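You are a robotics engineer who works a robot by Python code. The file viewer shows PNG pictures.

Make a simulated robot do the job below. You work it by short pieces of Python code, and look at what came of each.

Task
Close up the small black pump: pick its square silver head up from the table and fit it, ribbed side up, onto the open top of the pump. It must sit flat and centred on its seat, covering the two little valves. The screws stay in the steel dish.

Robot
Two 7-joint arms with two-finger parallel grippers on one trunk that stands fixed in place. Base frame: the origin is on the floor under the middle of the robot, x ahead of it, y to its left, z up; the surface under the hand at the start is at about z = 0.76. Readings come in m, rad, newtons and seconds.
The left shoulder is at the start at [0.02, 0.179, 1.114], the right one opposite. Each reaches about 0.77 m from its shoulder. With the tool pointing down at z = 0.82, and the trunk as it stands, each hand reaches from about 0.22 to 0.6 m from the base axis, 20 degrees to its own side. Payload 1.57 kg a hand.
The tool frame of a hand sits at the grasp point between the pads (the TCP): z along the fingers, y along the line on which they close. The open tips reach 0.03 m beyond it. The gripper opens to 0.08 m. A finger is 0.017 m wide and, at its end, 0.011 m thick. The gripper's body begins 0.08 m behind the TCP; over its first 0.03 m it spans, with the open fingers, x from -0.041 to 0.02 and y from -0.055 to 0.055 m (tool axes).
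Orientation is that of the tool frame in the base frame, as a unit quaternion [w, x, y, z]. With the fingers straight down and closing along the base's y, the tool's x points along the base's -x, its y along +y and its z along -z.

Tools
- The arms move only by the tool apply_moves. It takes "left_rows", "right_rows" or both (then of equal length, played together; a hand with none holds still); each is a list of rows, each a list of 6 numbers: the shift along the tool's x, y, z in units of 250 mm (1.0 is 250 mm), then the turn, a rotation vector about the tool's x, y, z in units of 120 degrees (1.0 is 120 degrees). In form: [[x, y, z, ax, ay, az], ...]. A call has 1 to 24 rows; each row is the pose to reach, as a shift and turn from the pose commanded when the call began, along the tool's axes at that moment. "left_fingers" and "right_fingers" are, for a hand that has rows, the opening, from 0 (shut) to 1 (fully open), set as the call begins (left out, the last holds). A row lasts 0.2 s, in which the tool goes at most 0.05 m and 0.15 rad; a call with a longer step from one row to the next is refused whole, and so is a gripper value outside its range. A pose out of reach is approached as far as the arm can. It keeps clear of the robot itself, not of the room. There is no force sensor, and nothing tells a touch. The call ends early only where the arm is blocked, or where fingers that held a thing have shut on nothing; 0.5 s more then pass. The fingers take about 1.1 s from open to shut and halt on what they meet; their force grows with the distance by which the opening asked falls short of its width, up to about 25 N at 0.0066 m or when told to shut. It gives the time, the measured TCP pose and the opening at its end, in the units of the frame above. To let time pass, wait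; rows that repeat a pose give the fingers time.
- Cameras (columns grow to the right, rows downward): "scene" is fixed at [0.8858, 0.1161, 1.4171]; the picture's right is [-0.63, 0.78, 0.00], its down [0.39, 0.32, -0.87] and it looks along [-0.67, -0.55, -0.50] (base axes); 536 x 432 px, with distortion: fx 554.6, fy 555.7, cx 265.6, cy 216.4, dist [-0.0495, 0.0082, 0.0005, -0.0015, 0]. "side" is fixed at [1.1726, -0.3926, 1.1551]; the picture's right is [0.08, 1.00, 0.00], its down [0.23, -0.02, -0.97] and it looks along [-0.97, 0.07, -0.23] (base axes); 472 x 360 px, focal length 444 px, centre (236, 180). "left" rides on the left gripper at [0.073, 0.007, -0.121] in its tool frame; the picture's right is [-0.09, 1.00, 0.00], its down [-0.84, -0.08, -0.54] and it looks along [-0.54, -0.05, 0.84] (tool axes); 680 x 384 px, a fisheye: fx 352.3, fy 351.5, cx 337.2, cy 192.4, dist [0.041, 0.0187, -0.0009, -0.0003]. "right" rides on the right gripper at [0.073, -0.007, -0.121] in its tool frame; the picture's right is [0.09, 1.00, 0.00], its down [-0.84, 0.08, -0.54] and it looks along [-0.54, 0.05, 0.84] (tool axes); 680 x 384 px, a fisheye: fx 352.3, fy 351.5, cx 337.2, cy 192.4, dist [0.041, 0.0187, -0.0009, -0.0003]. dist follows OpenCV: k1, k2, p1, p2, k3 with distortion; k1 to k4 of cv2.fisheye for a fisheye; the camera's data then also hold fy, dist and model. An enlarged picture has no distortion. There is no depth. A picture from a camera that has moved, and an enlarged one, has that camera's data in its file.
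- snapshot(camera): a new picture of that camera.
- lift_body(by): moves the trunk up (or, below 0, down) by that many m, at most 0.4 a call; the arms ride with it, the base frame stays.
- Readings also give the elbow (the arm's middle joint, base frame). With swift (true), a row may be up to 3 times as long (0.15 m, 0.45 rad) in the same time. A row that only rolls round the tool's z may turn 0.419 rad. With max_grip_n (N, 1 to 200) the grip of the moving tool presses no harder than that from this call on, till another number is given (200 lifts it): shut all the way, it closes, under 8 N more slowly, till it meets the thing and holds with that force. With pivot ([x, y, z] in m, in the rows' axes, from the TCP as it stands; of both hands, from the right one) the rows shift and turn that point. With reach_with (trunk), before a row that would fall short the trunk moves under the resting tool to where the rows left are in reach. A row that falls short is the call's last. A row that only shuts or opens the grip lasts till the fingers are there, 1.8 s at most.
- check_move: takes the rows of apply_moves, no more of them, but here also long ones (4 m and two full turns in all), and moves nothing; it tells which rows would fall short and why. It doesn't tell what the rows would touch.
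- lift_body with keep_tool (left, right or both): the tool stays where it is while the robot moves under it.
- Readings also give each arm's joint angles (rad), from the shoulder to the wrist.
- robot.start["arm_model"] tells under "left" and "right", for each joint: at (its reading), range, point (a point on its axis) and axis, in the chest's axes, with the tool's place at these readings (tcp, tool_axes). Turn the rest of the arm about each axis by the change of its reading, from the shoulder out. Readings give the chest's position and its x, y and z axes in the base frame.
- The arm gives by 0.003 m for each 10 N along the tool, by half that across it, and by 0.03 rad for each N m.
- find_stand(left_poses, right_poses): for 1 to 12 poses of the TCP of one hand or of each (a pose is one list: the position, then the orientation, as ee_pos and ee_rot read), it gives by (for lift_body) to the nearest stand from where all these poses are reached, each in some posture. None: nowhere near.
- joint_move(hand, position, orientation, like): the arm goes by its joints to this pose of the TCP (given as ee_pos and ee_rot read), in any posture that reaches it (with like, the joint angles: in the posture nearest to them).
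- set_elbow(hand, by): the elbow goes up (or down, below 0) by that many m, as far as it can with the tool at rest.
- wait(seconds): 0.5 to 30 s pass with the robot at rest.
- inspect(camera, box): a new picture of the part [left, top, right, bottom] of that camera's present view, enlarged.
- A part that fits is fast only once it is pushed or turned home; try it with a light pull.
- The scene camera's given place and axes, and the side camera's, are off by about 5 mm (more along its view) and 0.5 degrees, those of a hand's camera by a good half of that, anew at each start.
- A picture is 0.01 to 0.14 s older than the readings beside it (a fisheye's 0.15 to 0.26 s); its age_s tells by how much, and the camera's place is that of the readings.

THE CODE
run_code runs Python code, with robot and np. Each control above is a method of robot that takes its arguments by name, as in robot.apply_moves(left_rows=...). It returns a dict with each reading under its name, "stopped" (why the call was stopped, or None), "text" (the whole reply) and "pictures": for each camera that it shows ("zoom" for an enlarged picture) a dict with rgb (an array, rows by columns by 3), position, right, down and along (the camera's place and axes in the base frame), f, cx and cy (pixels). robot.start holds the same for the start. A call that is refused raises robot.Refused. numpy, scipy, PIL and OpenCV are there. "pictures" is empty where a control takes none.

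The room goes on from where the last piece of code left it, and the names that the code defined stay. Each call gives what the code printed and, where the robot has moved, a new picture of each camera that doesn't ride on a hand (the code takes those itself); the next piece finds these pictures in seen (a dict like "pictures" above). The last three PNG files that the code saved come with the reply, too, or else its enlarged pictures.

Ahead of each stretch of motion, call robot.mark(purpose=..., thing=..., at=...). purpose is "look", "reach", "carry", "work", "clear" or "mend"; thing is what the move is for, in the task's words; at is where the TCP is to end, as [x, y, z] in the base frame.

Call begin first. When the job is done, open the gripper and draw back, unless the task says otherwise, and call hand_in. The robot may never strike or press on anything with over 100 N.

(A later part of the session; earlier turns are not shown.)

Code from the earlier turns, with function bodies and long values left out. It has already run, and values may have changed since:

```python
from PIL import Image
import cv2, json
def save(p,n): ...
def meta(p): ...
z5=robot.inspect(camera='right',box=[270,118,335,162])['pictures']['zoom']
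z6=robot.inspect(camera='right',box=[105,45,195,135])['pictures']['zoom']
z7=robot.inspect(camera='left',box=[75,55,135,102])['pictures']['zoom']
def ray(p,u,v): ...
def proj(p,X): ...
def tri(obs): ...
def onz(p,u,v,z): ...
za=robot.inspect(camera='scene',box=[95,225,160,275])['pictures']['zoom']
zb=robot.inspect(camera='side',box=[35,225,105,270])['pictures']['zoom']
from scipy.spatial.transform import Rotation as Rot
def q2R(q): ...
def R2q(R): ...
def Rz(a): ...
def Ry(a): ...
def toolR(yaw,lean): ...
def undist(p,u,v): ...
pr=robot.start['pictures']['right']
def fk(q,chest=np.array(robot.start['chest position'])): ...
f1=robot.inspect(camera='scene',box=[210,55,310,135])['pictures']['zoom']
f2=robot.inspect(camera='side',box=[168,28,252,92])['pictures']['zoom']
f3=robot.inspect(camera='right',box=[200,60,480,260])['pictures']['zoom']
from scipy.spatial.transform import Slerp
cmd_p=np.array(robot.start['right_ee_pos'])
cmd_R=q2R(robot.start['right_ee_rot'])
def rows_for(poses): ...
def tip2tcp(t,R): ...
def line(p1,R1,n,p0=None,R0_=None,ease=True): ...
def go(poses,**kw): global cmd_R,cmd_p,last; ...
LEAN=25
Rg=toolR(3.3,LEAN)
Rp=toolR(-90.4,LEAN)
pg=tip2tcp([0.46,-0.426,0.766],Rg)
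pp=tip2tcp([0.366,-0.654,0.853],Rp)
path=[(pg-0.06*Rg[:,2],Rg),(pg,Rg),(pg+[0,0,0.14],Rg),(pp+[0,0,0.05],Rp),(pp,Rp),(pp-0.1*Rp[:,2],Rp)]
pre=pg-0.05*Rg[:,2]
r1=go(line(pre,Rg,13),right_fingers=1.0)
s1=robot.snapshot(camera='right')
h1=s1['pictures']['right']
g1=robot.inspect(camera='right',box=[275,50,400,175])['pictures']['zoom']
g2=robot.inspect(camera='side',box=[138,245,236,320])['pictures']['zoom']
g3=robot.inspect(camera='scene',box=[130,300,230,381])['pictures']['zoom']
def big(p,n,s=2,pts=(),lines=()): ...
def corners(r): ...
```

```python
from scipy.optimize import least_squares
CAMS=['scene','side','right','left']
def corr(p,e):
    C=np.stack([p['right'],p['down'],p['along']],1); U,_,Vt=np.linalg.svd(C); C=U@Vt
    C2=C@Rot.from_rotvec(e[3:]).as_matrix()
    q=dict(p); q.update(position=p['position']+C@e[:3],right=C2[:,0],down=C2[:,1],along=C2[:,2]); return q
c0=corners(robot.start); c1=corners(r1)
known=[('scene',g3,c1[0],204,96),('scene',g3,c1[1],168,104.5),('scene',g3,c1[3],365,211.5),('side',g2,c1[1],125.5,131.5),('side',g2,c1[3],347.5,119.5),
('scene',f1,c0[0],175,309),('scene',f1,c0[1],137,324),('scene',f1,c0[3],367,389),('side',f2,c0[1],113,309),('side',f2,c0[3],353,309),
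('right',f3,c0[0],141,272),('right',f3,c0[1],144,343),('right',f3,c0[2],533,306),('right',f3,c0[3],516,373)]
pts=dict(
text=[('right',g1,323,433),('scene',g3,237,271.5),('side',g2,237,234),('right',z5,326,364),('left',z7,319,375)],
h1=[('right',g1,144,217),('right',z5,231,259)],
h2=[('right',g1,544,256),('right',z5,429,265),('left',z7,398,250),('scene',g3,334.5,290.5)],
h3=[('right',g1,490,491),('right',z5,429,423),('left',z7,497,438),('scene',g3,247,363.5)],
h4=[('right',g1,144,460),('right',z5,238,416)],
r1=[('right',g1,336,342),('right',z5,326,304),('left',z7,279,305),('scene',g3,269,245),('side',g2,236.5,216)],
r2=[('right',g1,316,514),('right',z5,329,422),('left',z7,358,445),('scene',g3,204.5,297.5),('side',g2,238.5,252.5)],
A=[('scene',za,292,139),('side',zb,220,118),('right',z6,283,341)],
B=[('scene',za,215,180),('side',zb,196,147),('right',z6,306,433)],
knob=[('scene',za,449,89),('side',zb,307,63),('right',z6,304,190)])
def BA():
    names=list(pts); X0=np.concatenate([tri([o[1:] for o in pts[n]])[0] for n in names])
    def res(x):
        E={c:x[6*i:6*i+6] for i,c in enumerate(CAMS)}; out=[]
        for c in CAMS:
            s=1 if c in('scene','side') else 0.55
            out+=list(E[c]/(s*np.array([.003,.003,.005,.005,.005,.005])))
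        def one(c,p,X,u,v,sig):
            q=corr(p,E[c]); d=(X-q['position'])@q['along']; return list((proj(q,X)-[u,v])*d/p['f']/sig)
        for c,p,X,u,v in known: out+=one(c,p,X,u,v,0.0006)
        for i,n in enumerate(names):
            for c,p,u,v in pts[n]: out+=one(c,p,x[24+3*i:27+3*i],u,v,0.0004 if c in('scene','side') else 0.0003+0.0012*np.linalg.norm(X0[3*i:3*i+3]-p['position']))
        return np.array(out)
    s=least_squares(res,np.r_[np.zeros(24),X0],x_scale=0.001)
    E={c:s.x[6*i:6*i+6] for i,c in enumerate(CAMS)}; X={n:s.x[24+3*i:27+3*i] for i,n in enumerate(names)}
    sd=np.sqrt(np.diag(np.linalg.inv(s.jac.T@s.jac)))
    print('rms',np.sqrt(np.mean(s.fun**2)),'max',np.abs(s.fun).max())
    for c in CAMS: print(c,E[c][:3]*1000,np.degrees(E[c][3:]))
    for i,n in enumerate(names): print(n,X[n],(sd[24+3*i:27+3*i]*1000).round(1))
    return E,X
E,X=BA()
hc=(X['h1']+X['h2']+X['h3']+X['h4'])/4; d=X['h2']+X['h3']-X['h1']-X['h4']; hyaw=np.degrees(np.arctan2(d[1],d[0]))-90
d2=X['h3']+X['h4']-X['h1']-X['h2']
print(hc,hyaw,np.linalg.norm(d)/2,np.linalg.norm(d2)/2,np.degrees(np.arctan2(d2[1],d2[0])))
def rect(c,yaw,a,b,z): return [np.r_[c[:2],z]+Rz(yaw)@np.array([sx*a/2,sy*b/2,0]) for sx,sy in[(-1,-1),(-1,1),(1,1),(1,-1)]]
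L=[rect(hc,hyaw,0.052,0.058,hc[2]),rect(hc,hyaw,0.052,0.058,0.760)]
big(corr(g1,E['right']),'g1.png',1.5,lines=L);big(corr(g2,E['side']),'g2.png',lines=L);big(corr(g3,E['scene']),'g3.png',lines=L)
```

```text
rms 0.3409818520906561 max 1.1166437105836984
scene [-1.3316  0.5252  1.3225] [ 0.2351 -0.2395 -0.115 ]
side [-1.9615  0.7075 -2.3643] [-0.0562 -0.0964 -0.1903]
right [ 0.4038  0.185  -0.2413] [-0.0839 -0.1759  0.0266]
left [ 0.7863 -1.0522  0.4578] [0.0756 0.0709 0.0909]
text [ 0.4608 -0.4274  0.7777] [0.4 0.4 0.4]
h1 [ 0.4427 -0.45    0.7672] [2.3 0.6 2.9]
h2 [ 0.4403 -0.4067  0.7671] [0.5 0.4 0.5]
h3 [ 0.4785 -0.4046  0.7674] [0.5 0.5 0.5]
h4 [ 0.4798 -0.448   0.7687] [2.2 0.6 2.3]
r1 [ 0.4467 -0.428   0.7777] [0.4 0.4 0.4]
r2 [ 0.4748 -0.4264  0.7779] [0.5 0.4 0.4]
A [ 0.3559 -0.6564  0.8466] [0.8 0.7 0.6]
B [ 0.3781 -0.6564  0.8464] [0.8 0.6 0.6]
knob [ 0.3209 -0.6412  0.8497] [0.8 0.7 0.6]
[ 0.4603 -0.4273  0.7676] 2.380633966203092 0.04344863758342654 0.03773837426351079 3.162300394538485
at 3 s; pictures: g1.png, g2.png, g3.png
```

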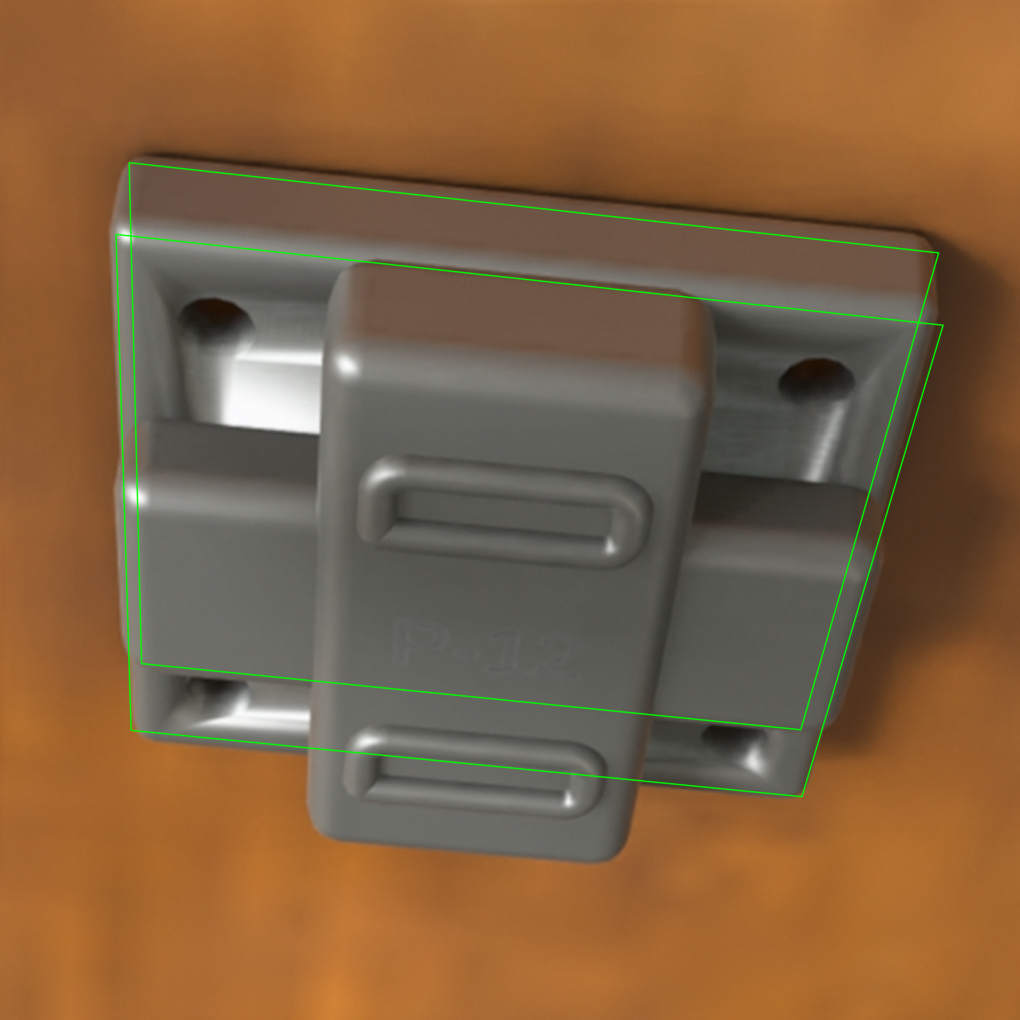

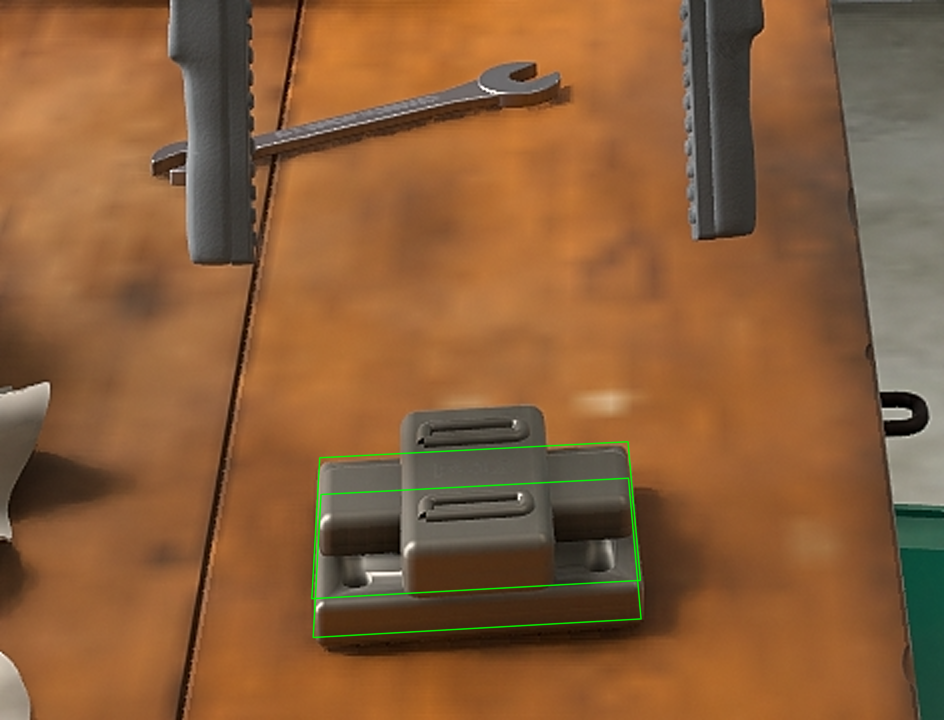

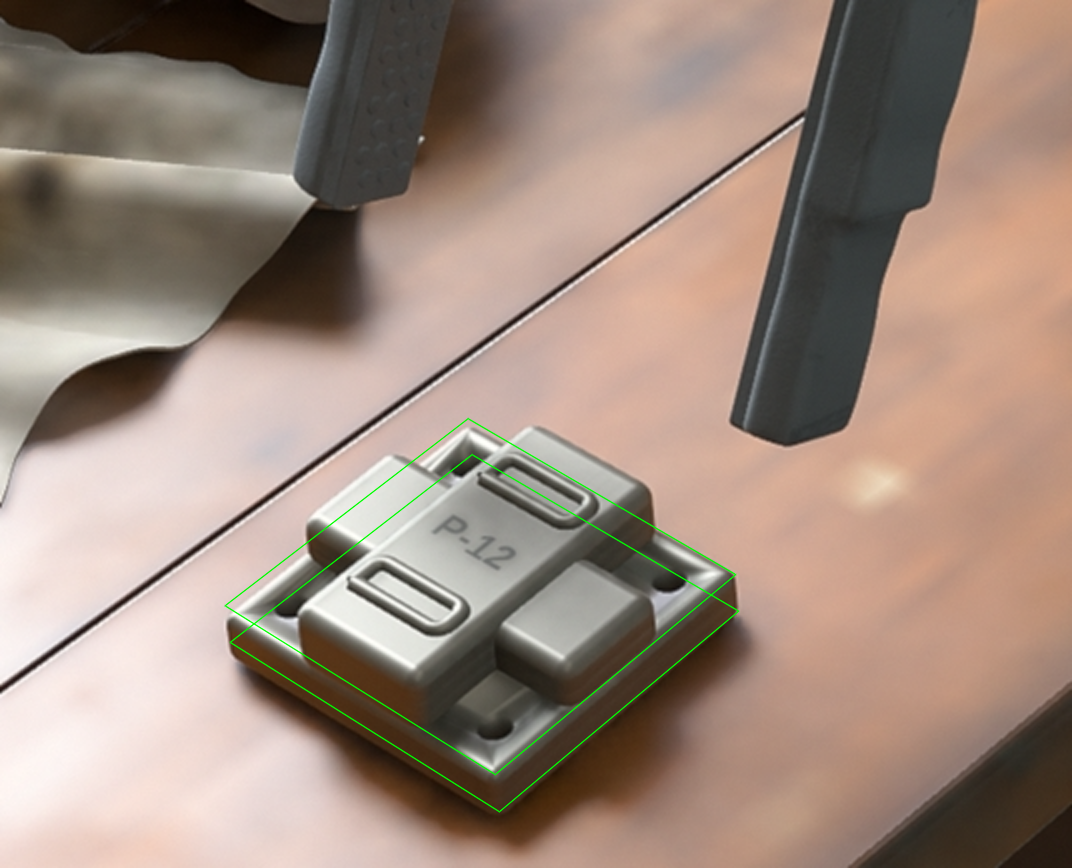

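```python
hc=np.array([0.4607,-0.4273,0.7585]); hyaw=3.3
tipg=hc+Rz(hyaw)@np.array([0.0025,0,0.0065])
pg=tip2tcp(tipg,Rg)
robot.mark(purpose='reach',thing='square silver pump head',at=[float(v) for v in pg])
r2=go(line(pg+[0.0005,0,0.001],Rg,5))
print('tip',np.array(r2['right_ee_pos'])+0.03*q2R(r2['right_ee_rot'])[:,2],tipg)
if r2['stopped'] is None and np.linalg.norm(np.array(r2['right_ee_pos'])-pg)<0.002:
    r3=go([(cmd_p,cmd_R)],right_fingers=0.0,max_grip_n=20)
k1=robot.inspect(camera='right',box=[255,60,425,230])['pictures']['zoom']; save(k1,'k1.png')
k2=robot.inspect(camera='side',box=[138,245,236,320])['pictures']['zoom']; big(k2,'k2.png')
k3=robot.inspect(camera='scene',box=[130,300,230,381])['pictures']['zoom']; big(k3,'k3.png')
```

```text
stopped None t 4.5 pos [0.4533, -0.4276, 0.7936] err mm [2.2617 0.2859 0.4108] rot err deg [-0.1858  0.0365  0.1805] open 0.08
[-1.091, 2.014, 0.389, 1.52, 1.777, -0.429, 0.18] [0.1527, -0.4384, 1.1525] [-0.0007, -0.001, 1.1134]
tip [ 0.4659 -0.4269  0.7664] [ 0.4632 -0.4272  0.765 ]
at 5 s; pictures: scene, side, k1.png, k2.png, k3.png
```

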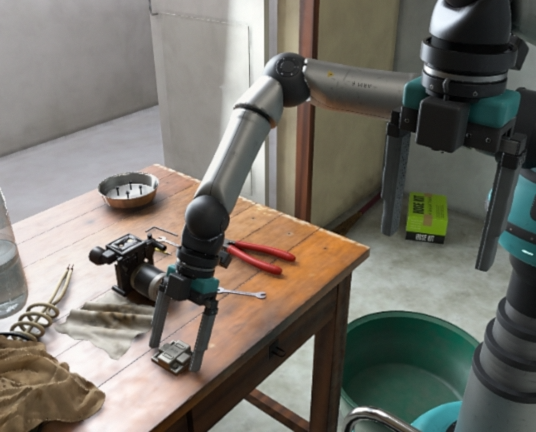

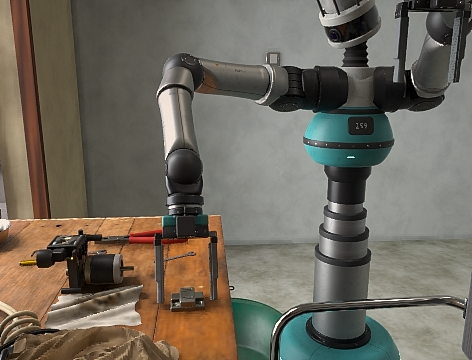

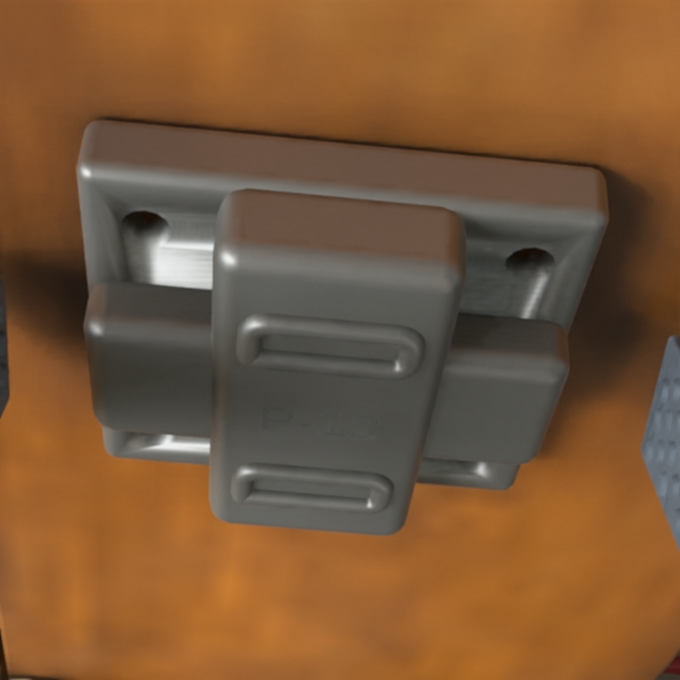

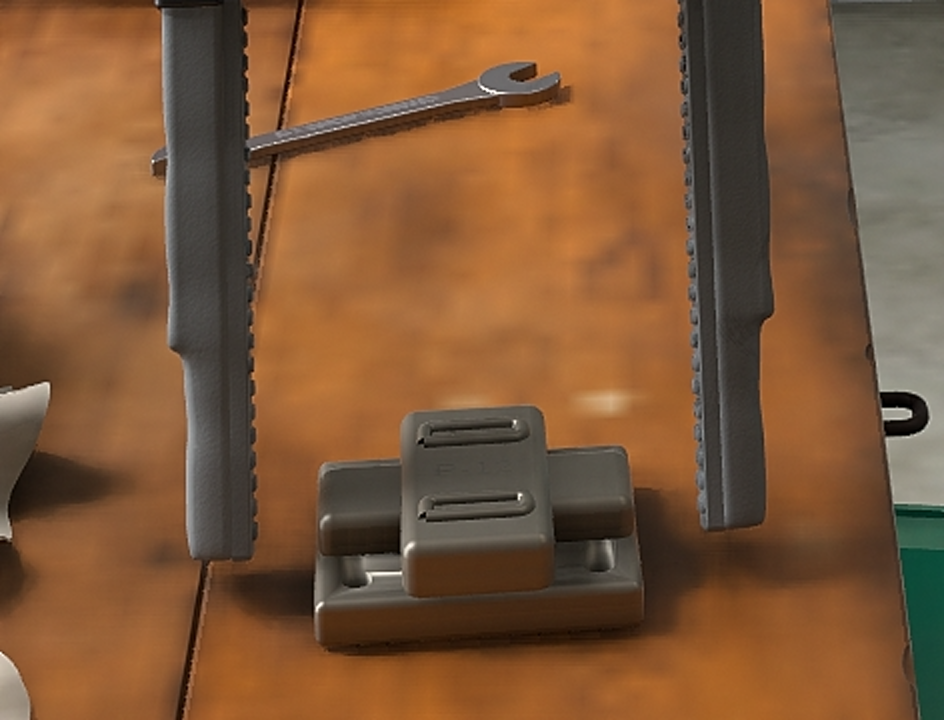

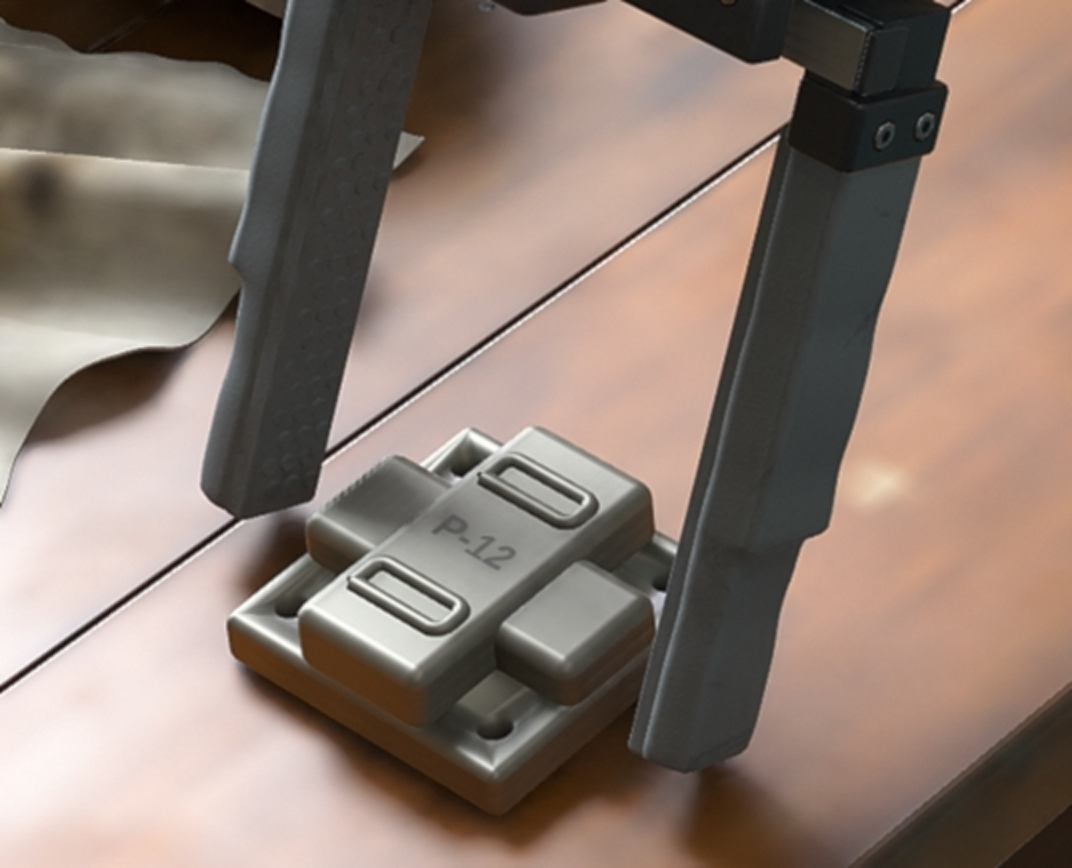

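```python
s=robot.snapshot(camera='right'); print(s['text'])
print(k1['position'], s['pictures']['right']['position'])
def tool_from_cam(p):
    C0=np.stack([pr['right'],pr['down'],pr['along']],1); Rs=q2R(robot.start['right_ee_rot'])
    Ct=Rs.T@C0; t=Rs.T@(pr['position']-np.array(robot.start['right_ee_pos']))
    C=np.stack([p['right'],p['down'],p['along']],1); R=Rot.from_matrix(C@Ct.T).as_matrix()
    return p['position']-R@t,R
p,R=tool_from_cam(s['pictures']['right']); print(p,p+0.03*R[:,2],cmd_p)
p,R=tool_from_cam(g1); print(p,r1['right_ee_pos'])
```

```text
taken
[ 0.3337 -0.4412  0.8729] [ 0.3337 -0.4412  0.8729]
[ 0.4508 -0.4274  0.7939] [ 0.4635 -0.4266  0.7667] [ 0.451  -0.4279  0.7932]
[ 0.4261 -0.4279  0.8394] [0.4255, -0.4278, 0.837]
at 5 s; pictures: none, as the robot has not moved
```

```python
def corners_c(pc,op=0.08):
    p,R=tool_from_cam(pc);w=op/2+0.001
    return [p+R@np.array([sx*0.0082,sy*w,0.03]) for sy in(-1,1) for sx in(1,-1)]
c1=corners_c(g1); c2=corners_c(k1)
known=[('scene',g3,c1[0],204,96),('scene',g3,c1[1],168,104.5),('scene',g3,c1[3],365,211.5),('side',g2,c1[1],125.5,131.5),('side',g2,c1[3],347.5,119.5),
('scene',k3,c2[0],156.5,249.5),('scene',k3,c2[1],121,259),('scene',k3,c2[3],314.5,374.5),('side',k2,c2[1],125.5,279.5),('side',k2,c2[3],351.5,265)]+known[5:]
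for n,uv in dict(text=(322,421),h1=(146,226),h2=(529,263),r1=(331,346),r2=(312,487)).items(): pts[n].append(('right',k1,*uv))
E,X=BA()
hc=(X['r1']+X['r2'])/2; zt=X['h2'][2]
L=[rect(hc,3.3,0.0525,0.058,zt),rect(hc,3.3,0.0525,0.058,zt-0.009)]
big(corr(k1,E['right']),'g1.png',1.5,lines=L);big(corr(k2,E['side']),'g2.png',lines=L,pts=c2);big(corr(k3,E['scene']),'g3.png',lines=L,pts=c2)
print(c2)
```

```text
rms 0.44045182549647666 max 1.4964394061404318
scene [-1.0963  1.2057  4.4551] [ 0.3251 -0.2732 -0.0781]
side [-1.3813 -0.7156  0.5858] [-0.0971 -0.1672 -0.1225]
right [ 0.5276  0.8094 -0.3502] [ 0.0125 -0.2257 -0.014 ]
left [ 0.4144 -1.1602 -0.3608] [0.0927 0.0235 0.0875]
text [ 0.4598 -0.4278  0.7788] [0.4 0.3 0.3]
h1 [ 0.4421 -0.4503  0.7679] [2.  0.5 2.2]
h2 [ 0.4395 -0.4074  0.7683] [0.4 0.4 0.4]
h3 [ 0.4776 -0.405   0.7687] [0.4 0.4 0.5]
h4 [ 0.4789 -0.4481  0.7698] [2.2 0.6 2.2]
r1 [ 0.4458 -0.4285  0.7789] [0.4 0.3 0.3]
r2 [ 0.4737 -0.4269  0.779 ] [0.4 0.3 0.3]
A [ 0.3555 -0.6561  0.848 ] [0.7 0.6 0.6]
B [ 0.3776 -0.6561  0.8479] [0.7 0.6 0.6]
knob [ 0.3205 -0.6409  0.8511] [0.8 0.6 0.6]
[array([ 0.4585, -0.468 ,  0.7632]), array([ 0.4733, -0.4671,  0.7701]), array([ 0.4537, -0.3861,  0.7632]), array([ 0.4685, -0.3853,  0.7702])]
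at 5 s; pictures: g1.png, g2.png, g3.png
```

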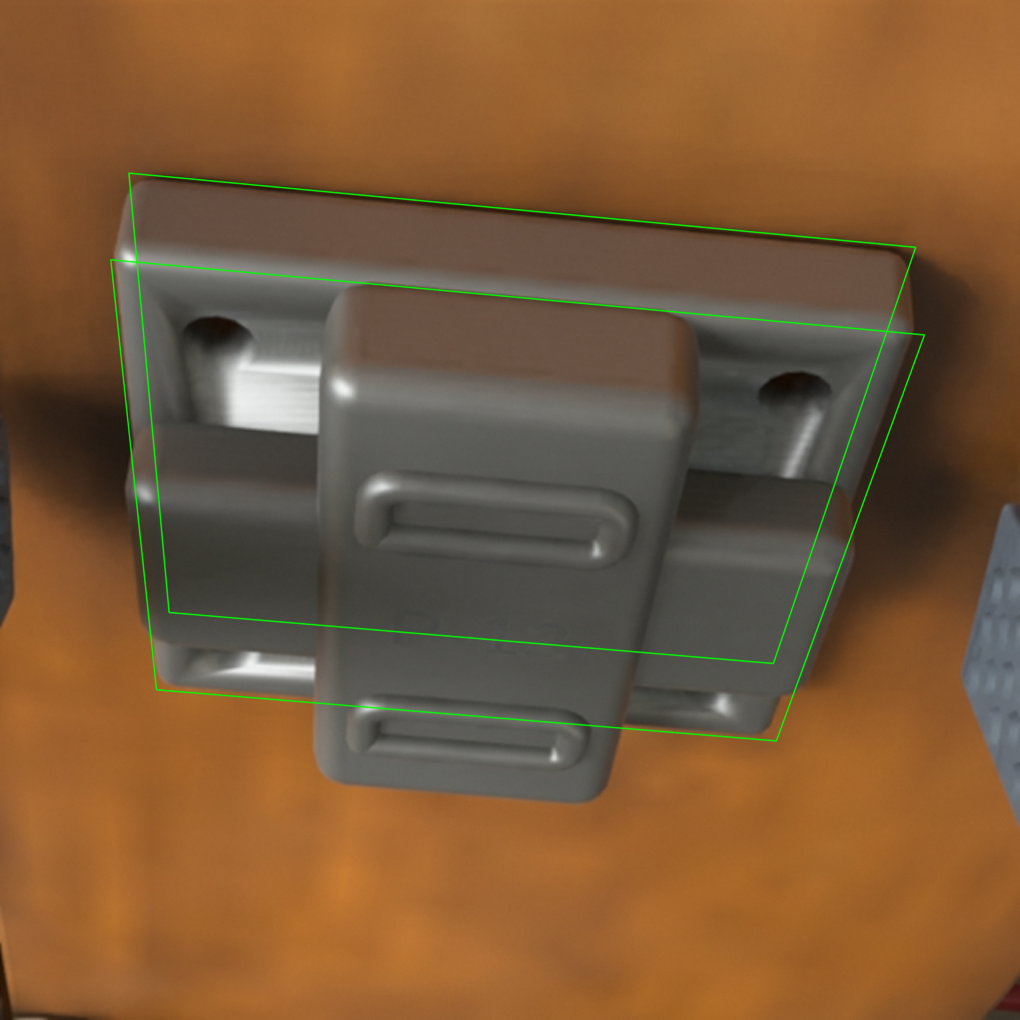

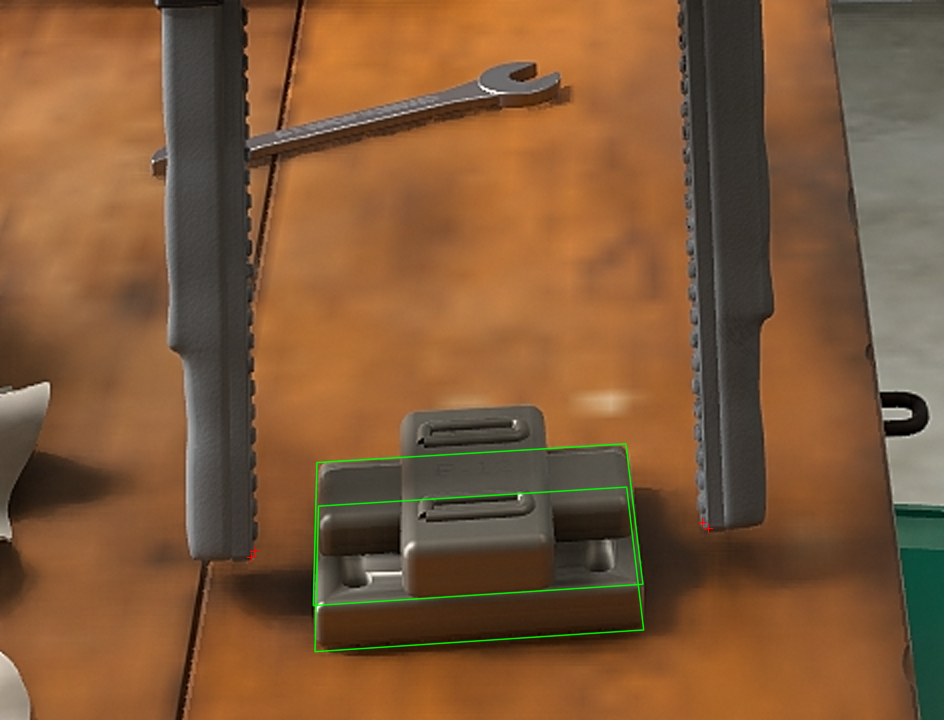

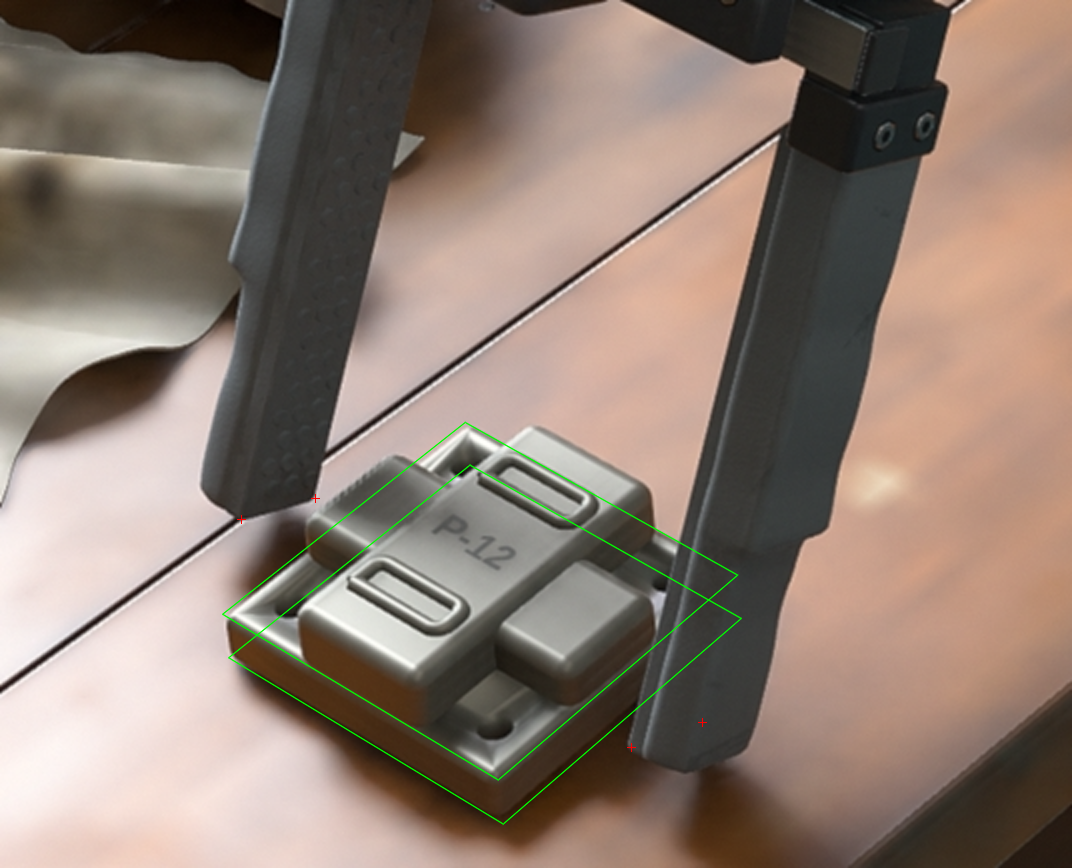

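```python
r3=go([(cmd_p,cmd_R)],right_fingers=0.0,max_grip_n=20)
m1=robot.inspect(camera='right',box=[255,60,425,230])['pictures']['zoom']; save(m1,'k1.png')
m2=robot.inspect(camera='side',box=[138,245,236,320])['pictures']['zoom']; big(m2,'k2.png')
print(tool_from_cam(m1))
```

```text
stopped None t 5.8 pos [0.4514, -0.427, 0.7937] err mm [0.3617 0.8859 0.5108] rot err deg [-0.074   0.0397  0.2053] open 0.0574
[-1.087, 2.012, 0.387, 1.524, 1.773, -0.429, 0.185] [0.1524, -0.439, 1.1545] [-0.0009, -0.0009, 1.1134]
(array([ 0.4506, -0.4268,  0.7942]), array([[-0.9045, -0.0588,  0.4223],
       [-0.053 ,  0.9983,  0.0253],
       [-0.4231,  0.0005, -0.9061]]))
at 6 s; pictures: scene, side, k1.png, k2.png
```

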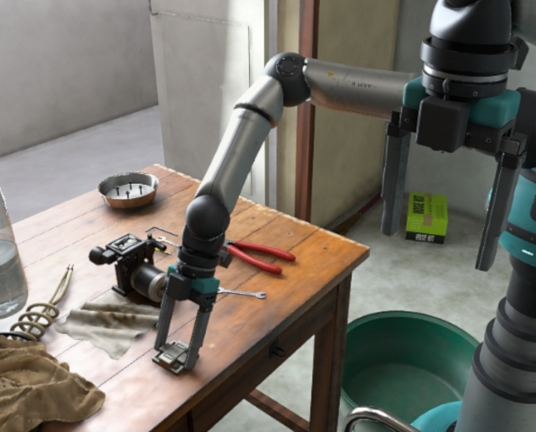

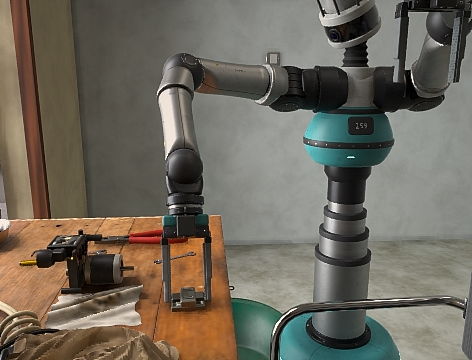

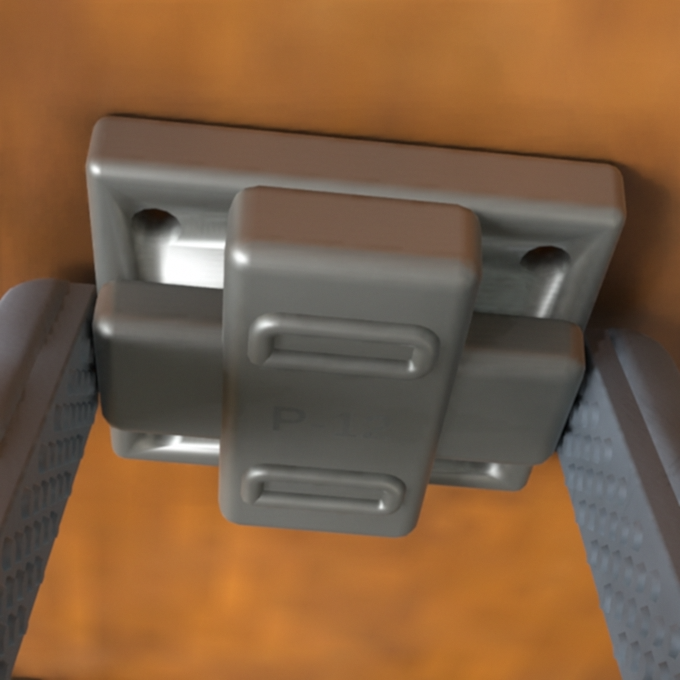

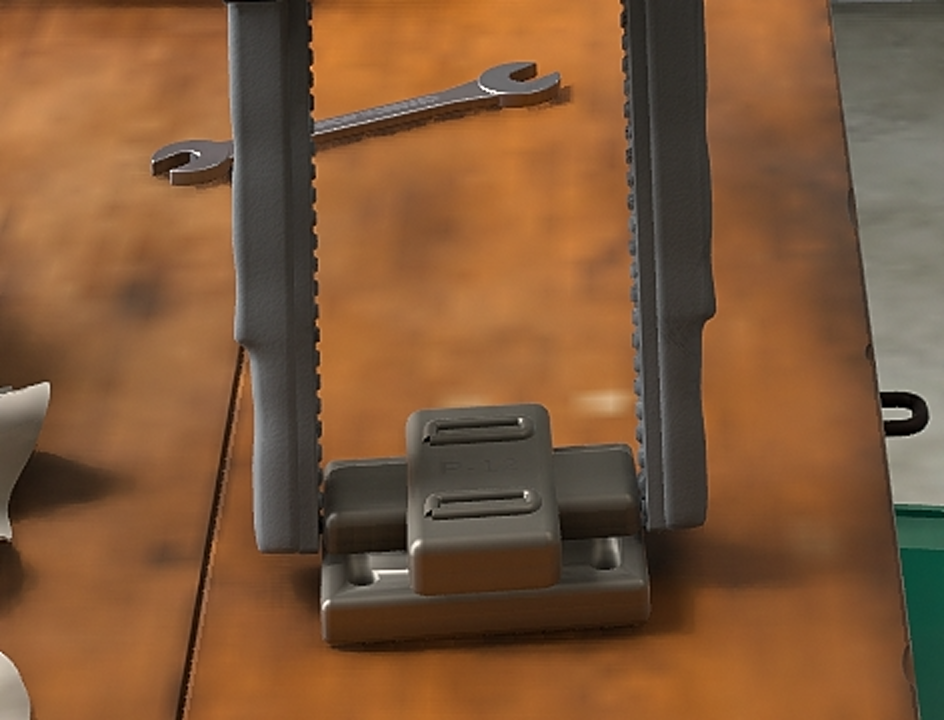

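```python
pt,Rt=tool_from_cam(m1)
H0=np.array([0.4597,-0.4266,0.7597]); h_t=Rt.T@(H0-pt); print('head in tool',h_t)
zc=corr(z6,E['right']); zs=X['A'][2]
sh=np.array([onz(zc,*uv,zs) for uv in [(187,288),(357,302),(397,484),(236,470)]]); print(sh,sh.mean(0))
seat=np.r_[(X['A']+X['B'])[:2]/2,0.8478]; syaw=-0.2
H0c=cmd_p+cmd_R@h_t; H1=seat+[0,0,0.04]
B=[H0c,H0c+[0,0,0.15],H1+[0.01,0.03,0.05],H1]
poses=[];n=19
for i in range(1,n+1):
    s=i/n; s=s*s*(3-2*s)
    H=(1-s)**3*B[0]+3*s*(1-s)**2*B[1]+3*s*s*(1-s)*B[2]+s**3*B[3]
    u=np.clip((i-2)/(n-2),0,1); u=0.7*u*u*(3-2*u)+0.3*u
    R=toolR(3.3+(syaw-90-3.3)*u,LEAN); poses.append((H-R@h_t,R))
pv=[(cmd_p,cmd_R)]+poses
print(max(np.linalg.norm(a[0]-b[0]) for a,b in zip(pv,pv[1:])),max(Rot.from_matrix(a[1].T@b[1]).magnitude() for a,b in zip(pv,pv[1:])))
ck=robot.check_move(right_rows=rows_for(poses))['text']; print(ck)
if 'every row is in reach' in ck:
    robot.mark(purpose='carry',thing='square silver pump head',at=[float(v) for v in seat-poses[-1][1]@h_t])
    r4=go(poses)
```

```text
head in tool [ 0.0063 -0.0003  0.0351]
[[ 0.3454 -0.6753  0.848 ]
 [ 0.345  -0.6367  0.848 ]
 [ 0.3884 -0.6371  0.848 ]
 [ 0.3885 -0.6756  0.848 ]] [ 0.3668 -0.6562  0.848 ]
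0.02792346488035314 0.1294744423304723
every row is in reach
stopped None t 9.9 pos [0.3662, -0.6466, 0.9221] err mm [-0.7035  0.3635 -0.2028] rot err deg [-0.0049 -0.0351  0.0417] open 0.0574
[-0.782, 2.105, 0.068, 1.051, 1.878, -1.018, 1.342] [0.1467, -0.4301, 1.201] [-0.0007, -0.0011, 1.1136]
at 10 s; pictures: scene, side
```

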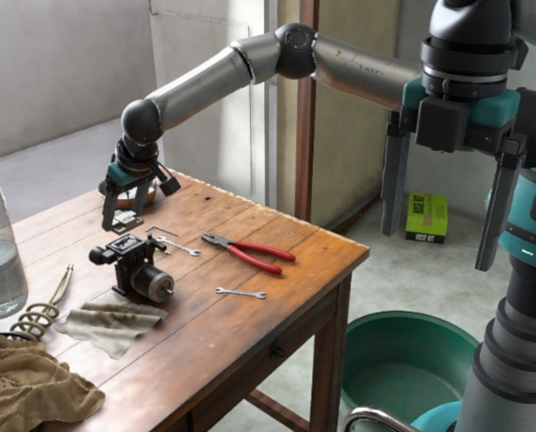

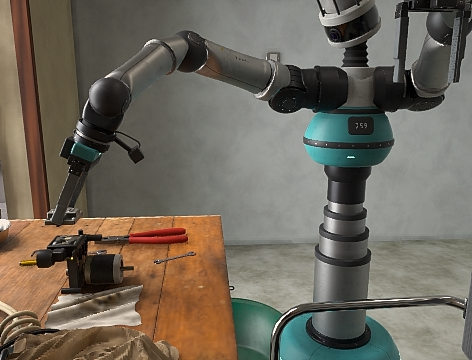

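```python
n0=robot.inspect(camera='right',box=[255,60,425,230])['pictures']['zoom']
n1=robot.inspect(camera='right',box=[235,0,445,210])['pictures']['zoom']; big(n1,'n1.png',1.5)
n2=robot.inspect(camera='side',box=[28,195,112,259])['pictures']['zoom']; big(n2,'n2.png')
n3=robot.inspect(camera='scene',box=[80,195,170,268])['pictures']['zoom']; big(n3,'n3.png')
print(tool_from_cam(n1),cmd_p)
```

```text
(array([ 0.3671, -0.6469,  0.9233]), array([[ 0.002 ,  1.    , -0.0004],
       [ 0.9052, -0.0019, -0.425 ],
       [-0.425 ,  0.0005, -0.9052]])) [ 0.3669 -0.647   0.9223]
at 10 s; pictures: n1.png, n2.png, n3.png
```

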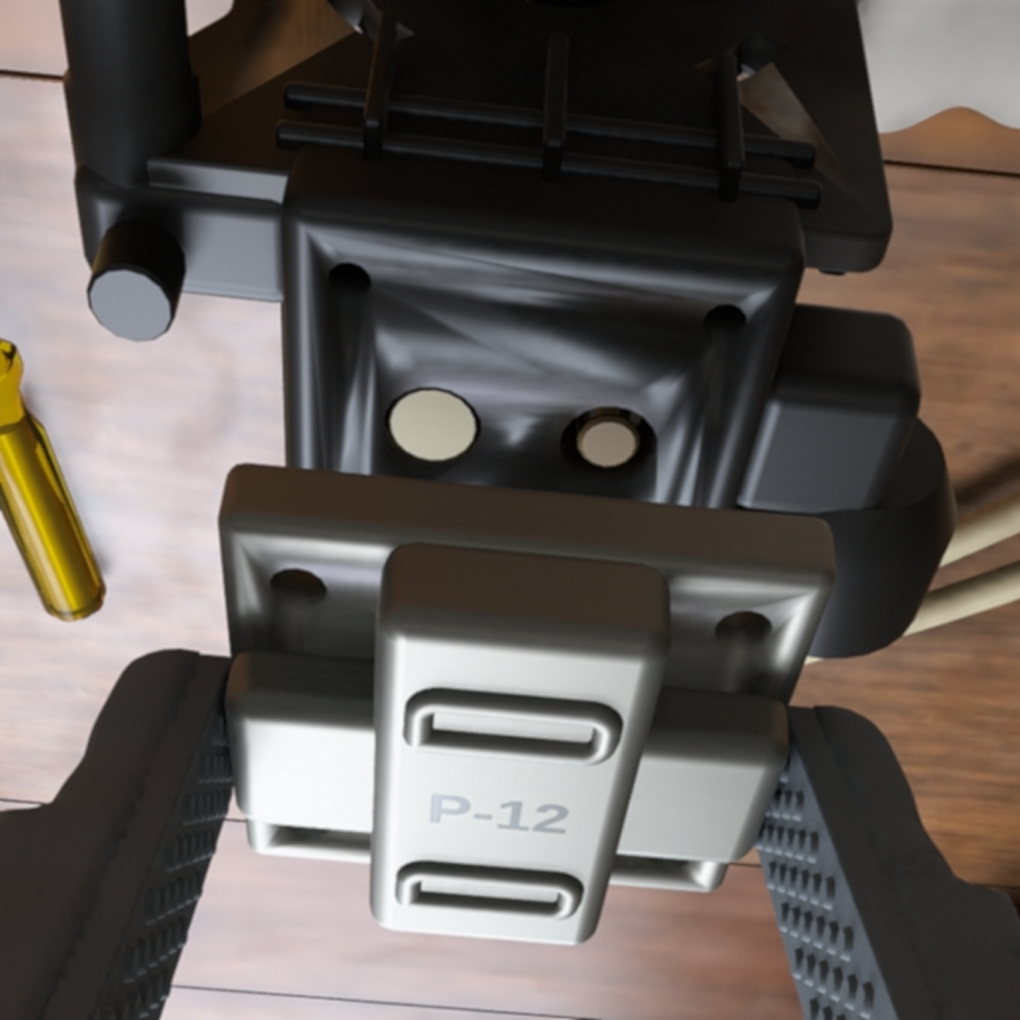

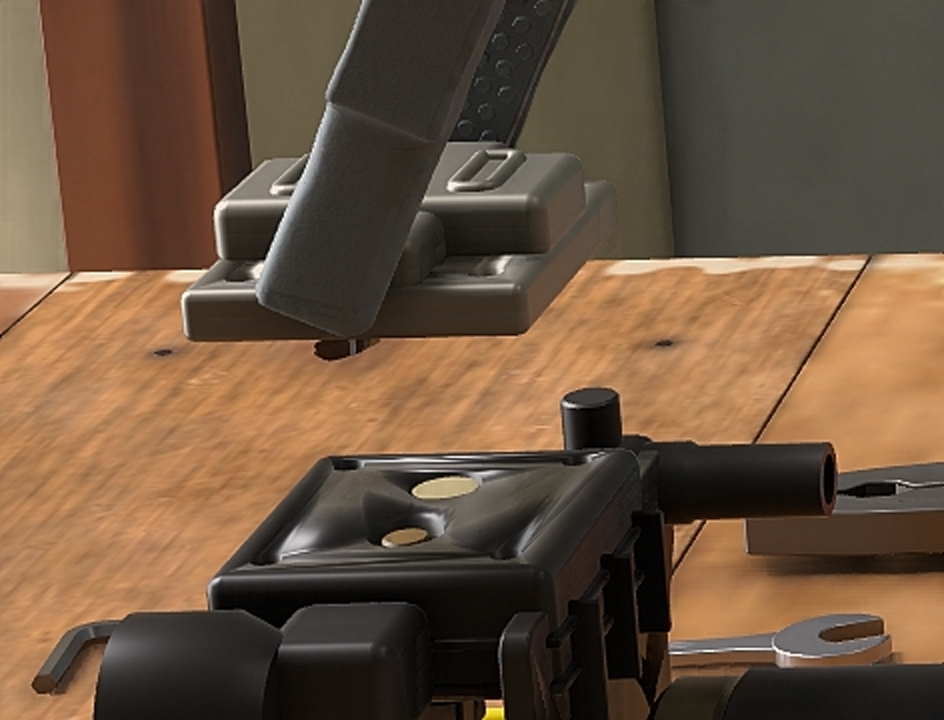

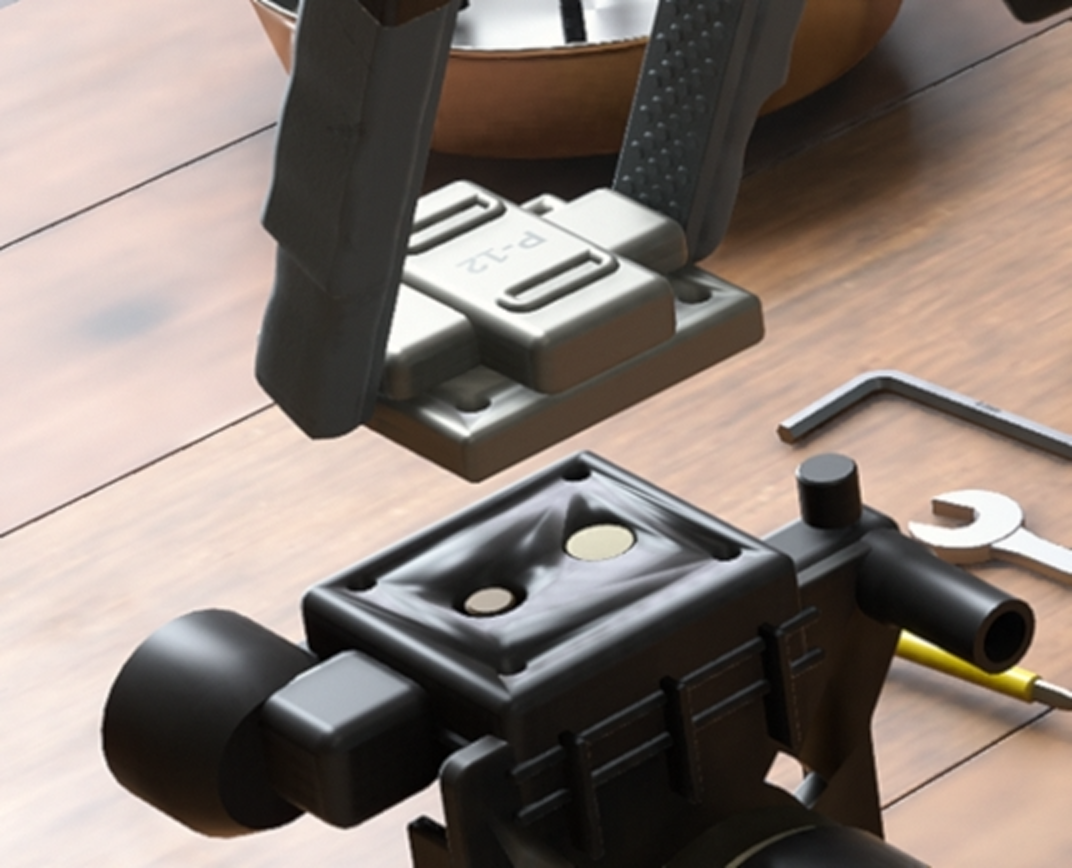

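```python
def O(c,p,u,v,s): return (c,p,u/s,v/s)
pts['A']+=[O('right',n1,432,425,1.5),O('side',n2,445,488,2),O('scene',n3,600,542,2)]
pts['B']+=[O('right',n1,608,443,1.5),O('side',n2,404,537,2),O('scene',n3,488,601,2)]
pts['knob']+=[O('right',n1,131,304,1.5),O('side',n2,591,397,2),O('scene',n3,827,469,2)]
pts['s1']=[('right',z6,187,288),O('scene',n3,575,471,2),O('side',n2,347,465,2)]
pts['s2']=[('right',z6,357,302),O('scene',n3,725,551,2),O('right',n1,349,277,1.5)]
pts['s3']=[('right',z6,397,484),O('scene',n3,511,665,2),O('right',n1,725,318,1.5)]
pts['s4']=[('right',z6,236,470),O('scene',n3,361,583,2)]
pts['Htext']=[O('right',n1,498,813,1.5),O('scene',n3,502,252,2)]
pts['Hr1']=[O('right',n1,513,726,1.5),O('scene',n3,557,281,2),O('side',n2,486,169,2)]
pts['Hh1']=[O('right',n1,298,584,1.5),O('scene',n3,692,293,2)]
pts['Hh2']=[O('right',n1,742,627,1.5),O('scene',n3,473,401,2)]
E,X=BA()
sc=(X['s1']+X['s2']+X['s3']+X['s4'])/4; print('seat',sc)
d=X['s3']+X['s4']-X['s1']-X['s2']; print('seat yaw',np.degrees(np.arctan2(d[1],d[0])))
d=X['Hh2']-X['Hh1']; print('head yaw',np.degrees(np.arctan2(d[1],d[0])))
print('hole offsets',X['s2']-X['Hh1'],X['s3']-X['Hh2'])
pt,Rt=tool_from_cam(n1); Hn=pt+Rt@h_t; print('head bottom by kinematics',Hn)
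L=[rect(sc,-0.2,0.058,0.0525,sc[2]),rect(Hn,-0.1,0.058,0.0525,Hn[2]),rect(Hn,-0.1,0.058,0.0525,Hn[2]+0.0086)]
big(corr(n1,E['right']),'n1.png',1.5,lines=L);big(corr(n2,E['side']),'n2.png',lines=L);big(corr(n3,E['scene']),'n3.png',lines=L)
```

```text
rms 0.43382633273766746 max 1.6542286438637521
scene [0.0532 1.6099 4.2934] [ 0.3579 -0.3506 -0.0908]
side [-1.0587 -0.276   0.5426] [-0.0686 -0.1898 -0.0908]
right [ 0.4501  0.6192 -0.0162] [ 0.0051 -0.2164 -0.1351]
left [ 0.3958 -1.1711 -0.4076] [0.0945 0.0213 0.087 ]
text [ 0.4597 -0.4279  0.7788] [0.4 0.3 0.3]
h1 [ 0.4424 -0.4504  0.7676] [2.  0.4 2.2]
h2 [ 0.4395 -0.4075  0.7682] [0.4 0.3 0.4]
h3 [ 0.4775 -0.4052  0.7686] [0.4 0.4 0.5]
h4 [ 0.4791 -0.4482  0.7695] [2.2 0.6 2.2]
r1 [ 0.4458 -0.4286  0.7788] [0.3 0.3 0.3]
r2 [ 0.4737 -0.427   0.7789] [0.4 0.3 0.3]
A [ 0.356  -0.656   0.8483] [0.4 0.4 0.4]
B [ 0.3782 -0.6562  0.8481] [0.4 0.4 0.4]
knob [ 0.3211 -0.6408  0.8514] [0.4 0.4 0.5]
s1 [ 0.3457 -0.6753  0.849 ] [0.6 0.5 0.5]
s2 [ 0.3459 -0.6366  0.8491] [0.4 0.7 0.8]
s3 [ 0.3888 -0.6366  0.8492] [0.4 0.6 0.7]
s4 [ 0.3886 -0.675   0.8488] [0.6 0.9 0.9]
Htext [ 0.367  -0.6551  0.9076] [0.5 1.  0.8]
Hr1 [ 0.3673 -0.6411  0.9077] [0.4 0.5 0.4]
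Hh1 [ 0.3457 -0.6366  0.897 ] [0.6 1.1 0.9]
Hh2 [ 0.3887 -0.636   0.8976] [0.4 0.8 0.7]
seat [ 0.3673 -0.6559  0.849 ]
seat yaw 0.21178268390488914
head yaw 0.8639824086872937
hole offsets [ 0.0002  0.     -0.0479] [ 0.0001 -0.0006 -0.0484]
head bottom by kinematics [ 0.3668 -0.6562  0.8889]
at 10 s; pictures: n1.png, n2.png, n3.png
```

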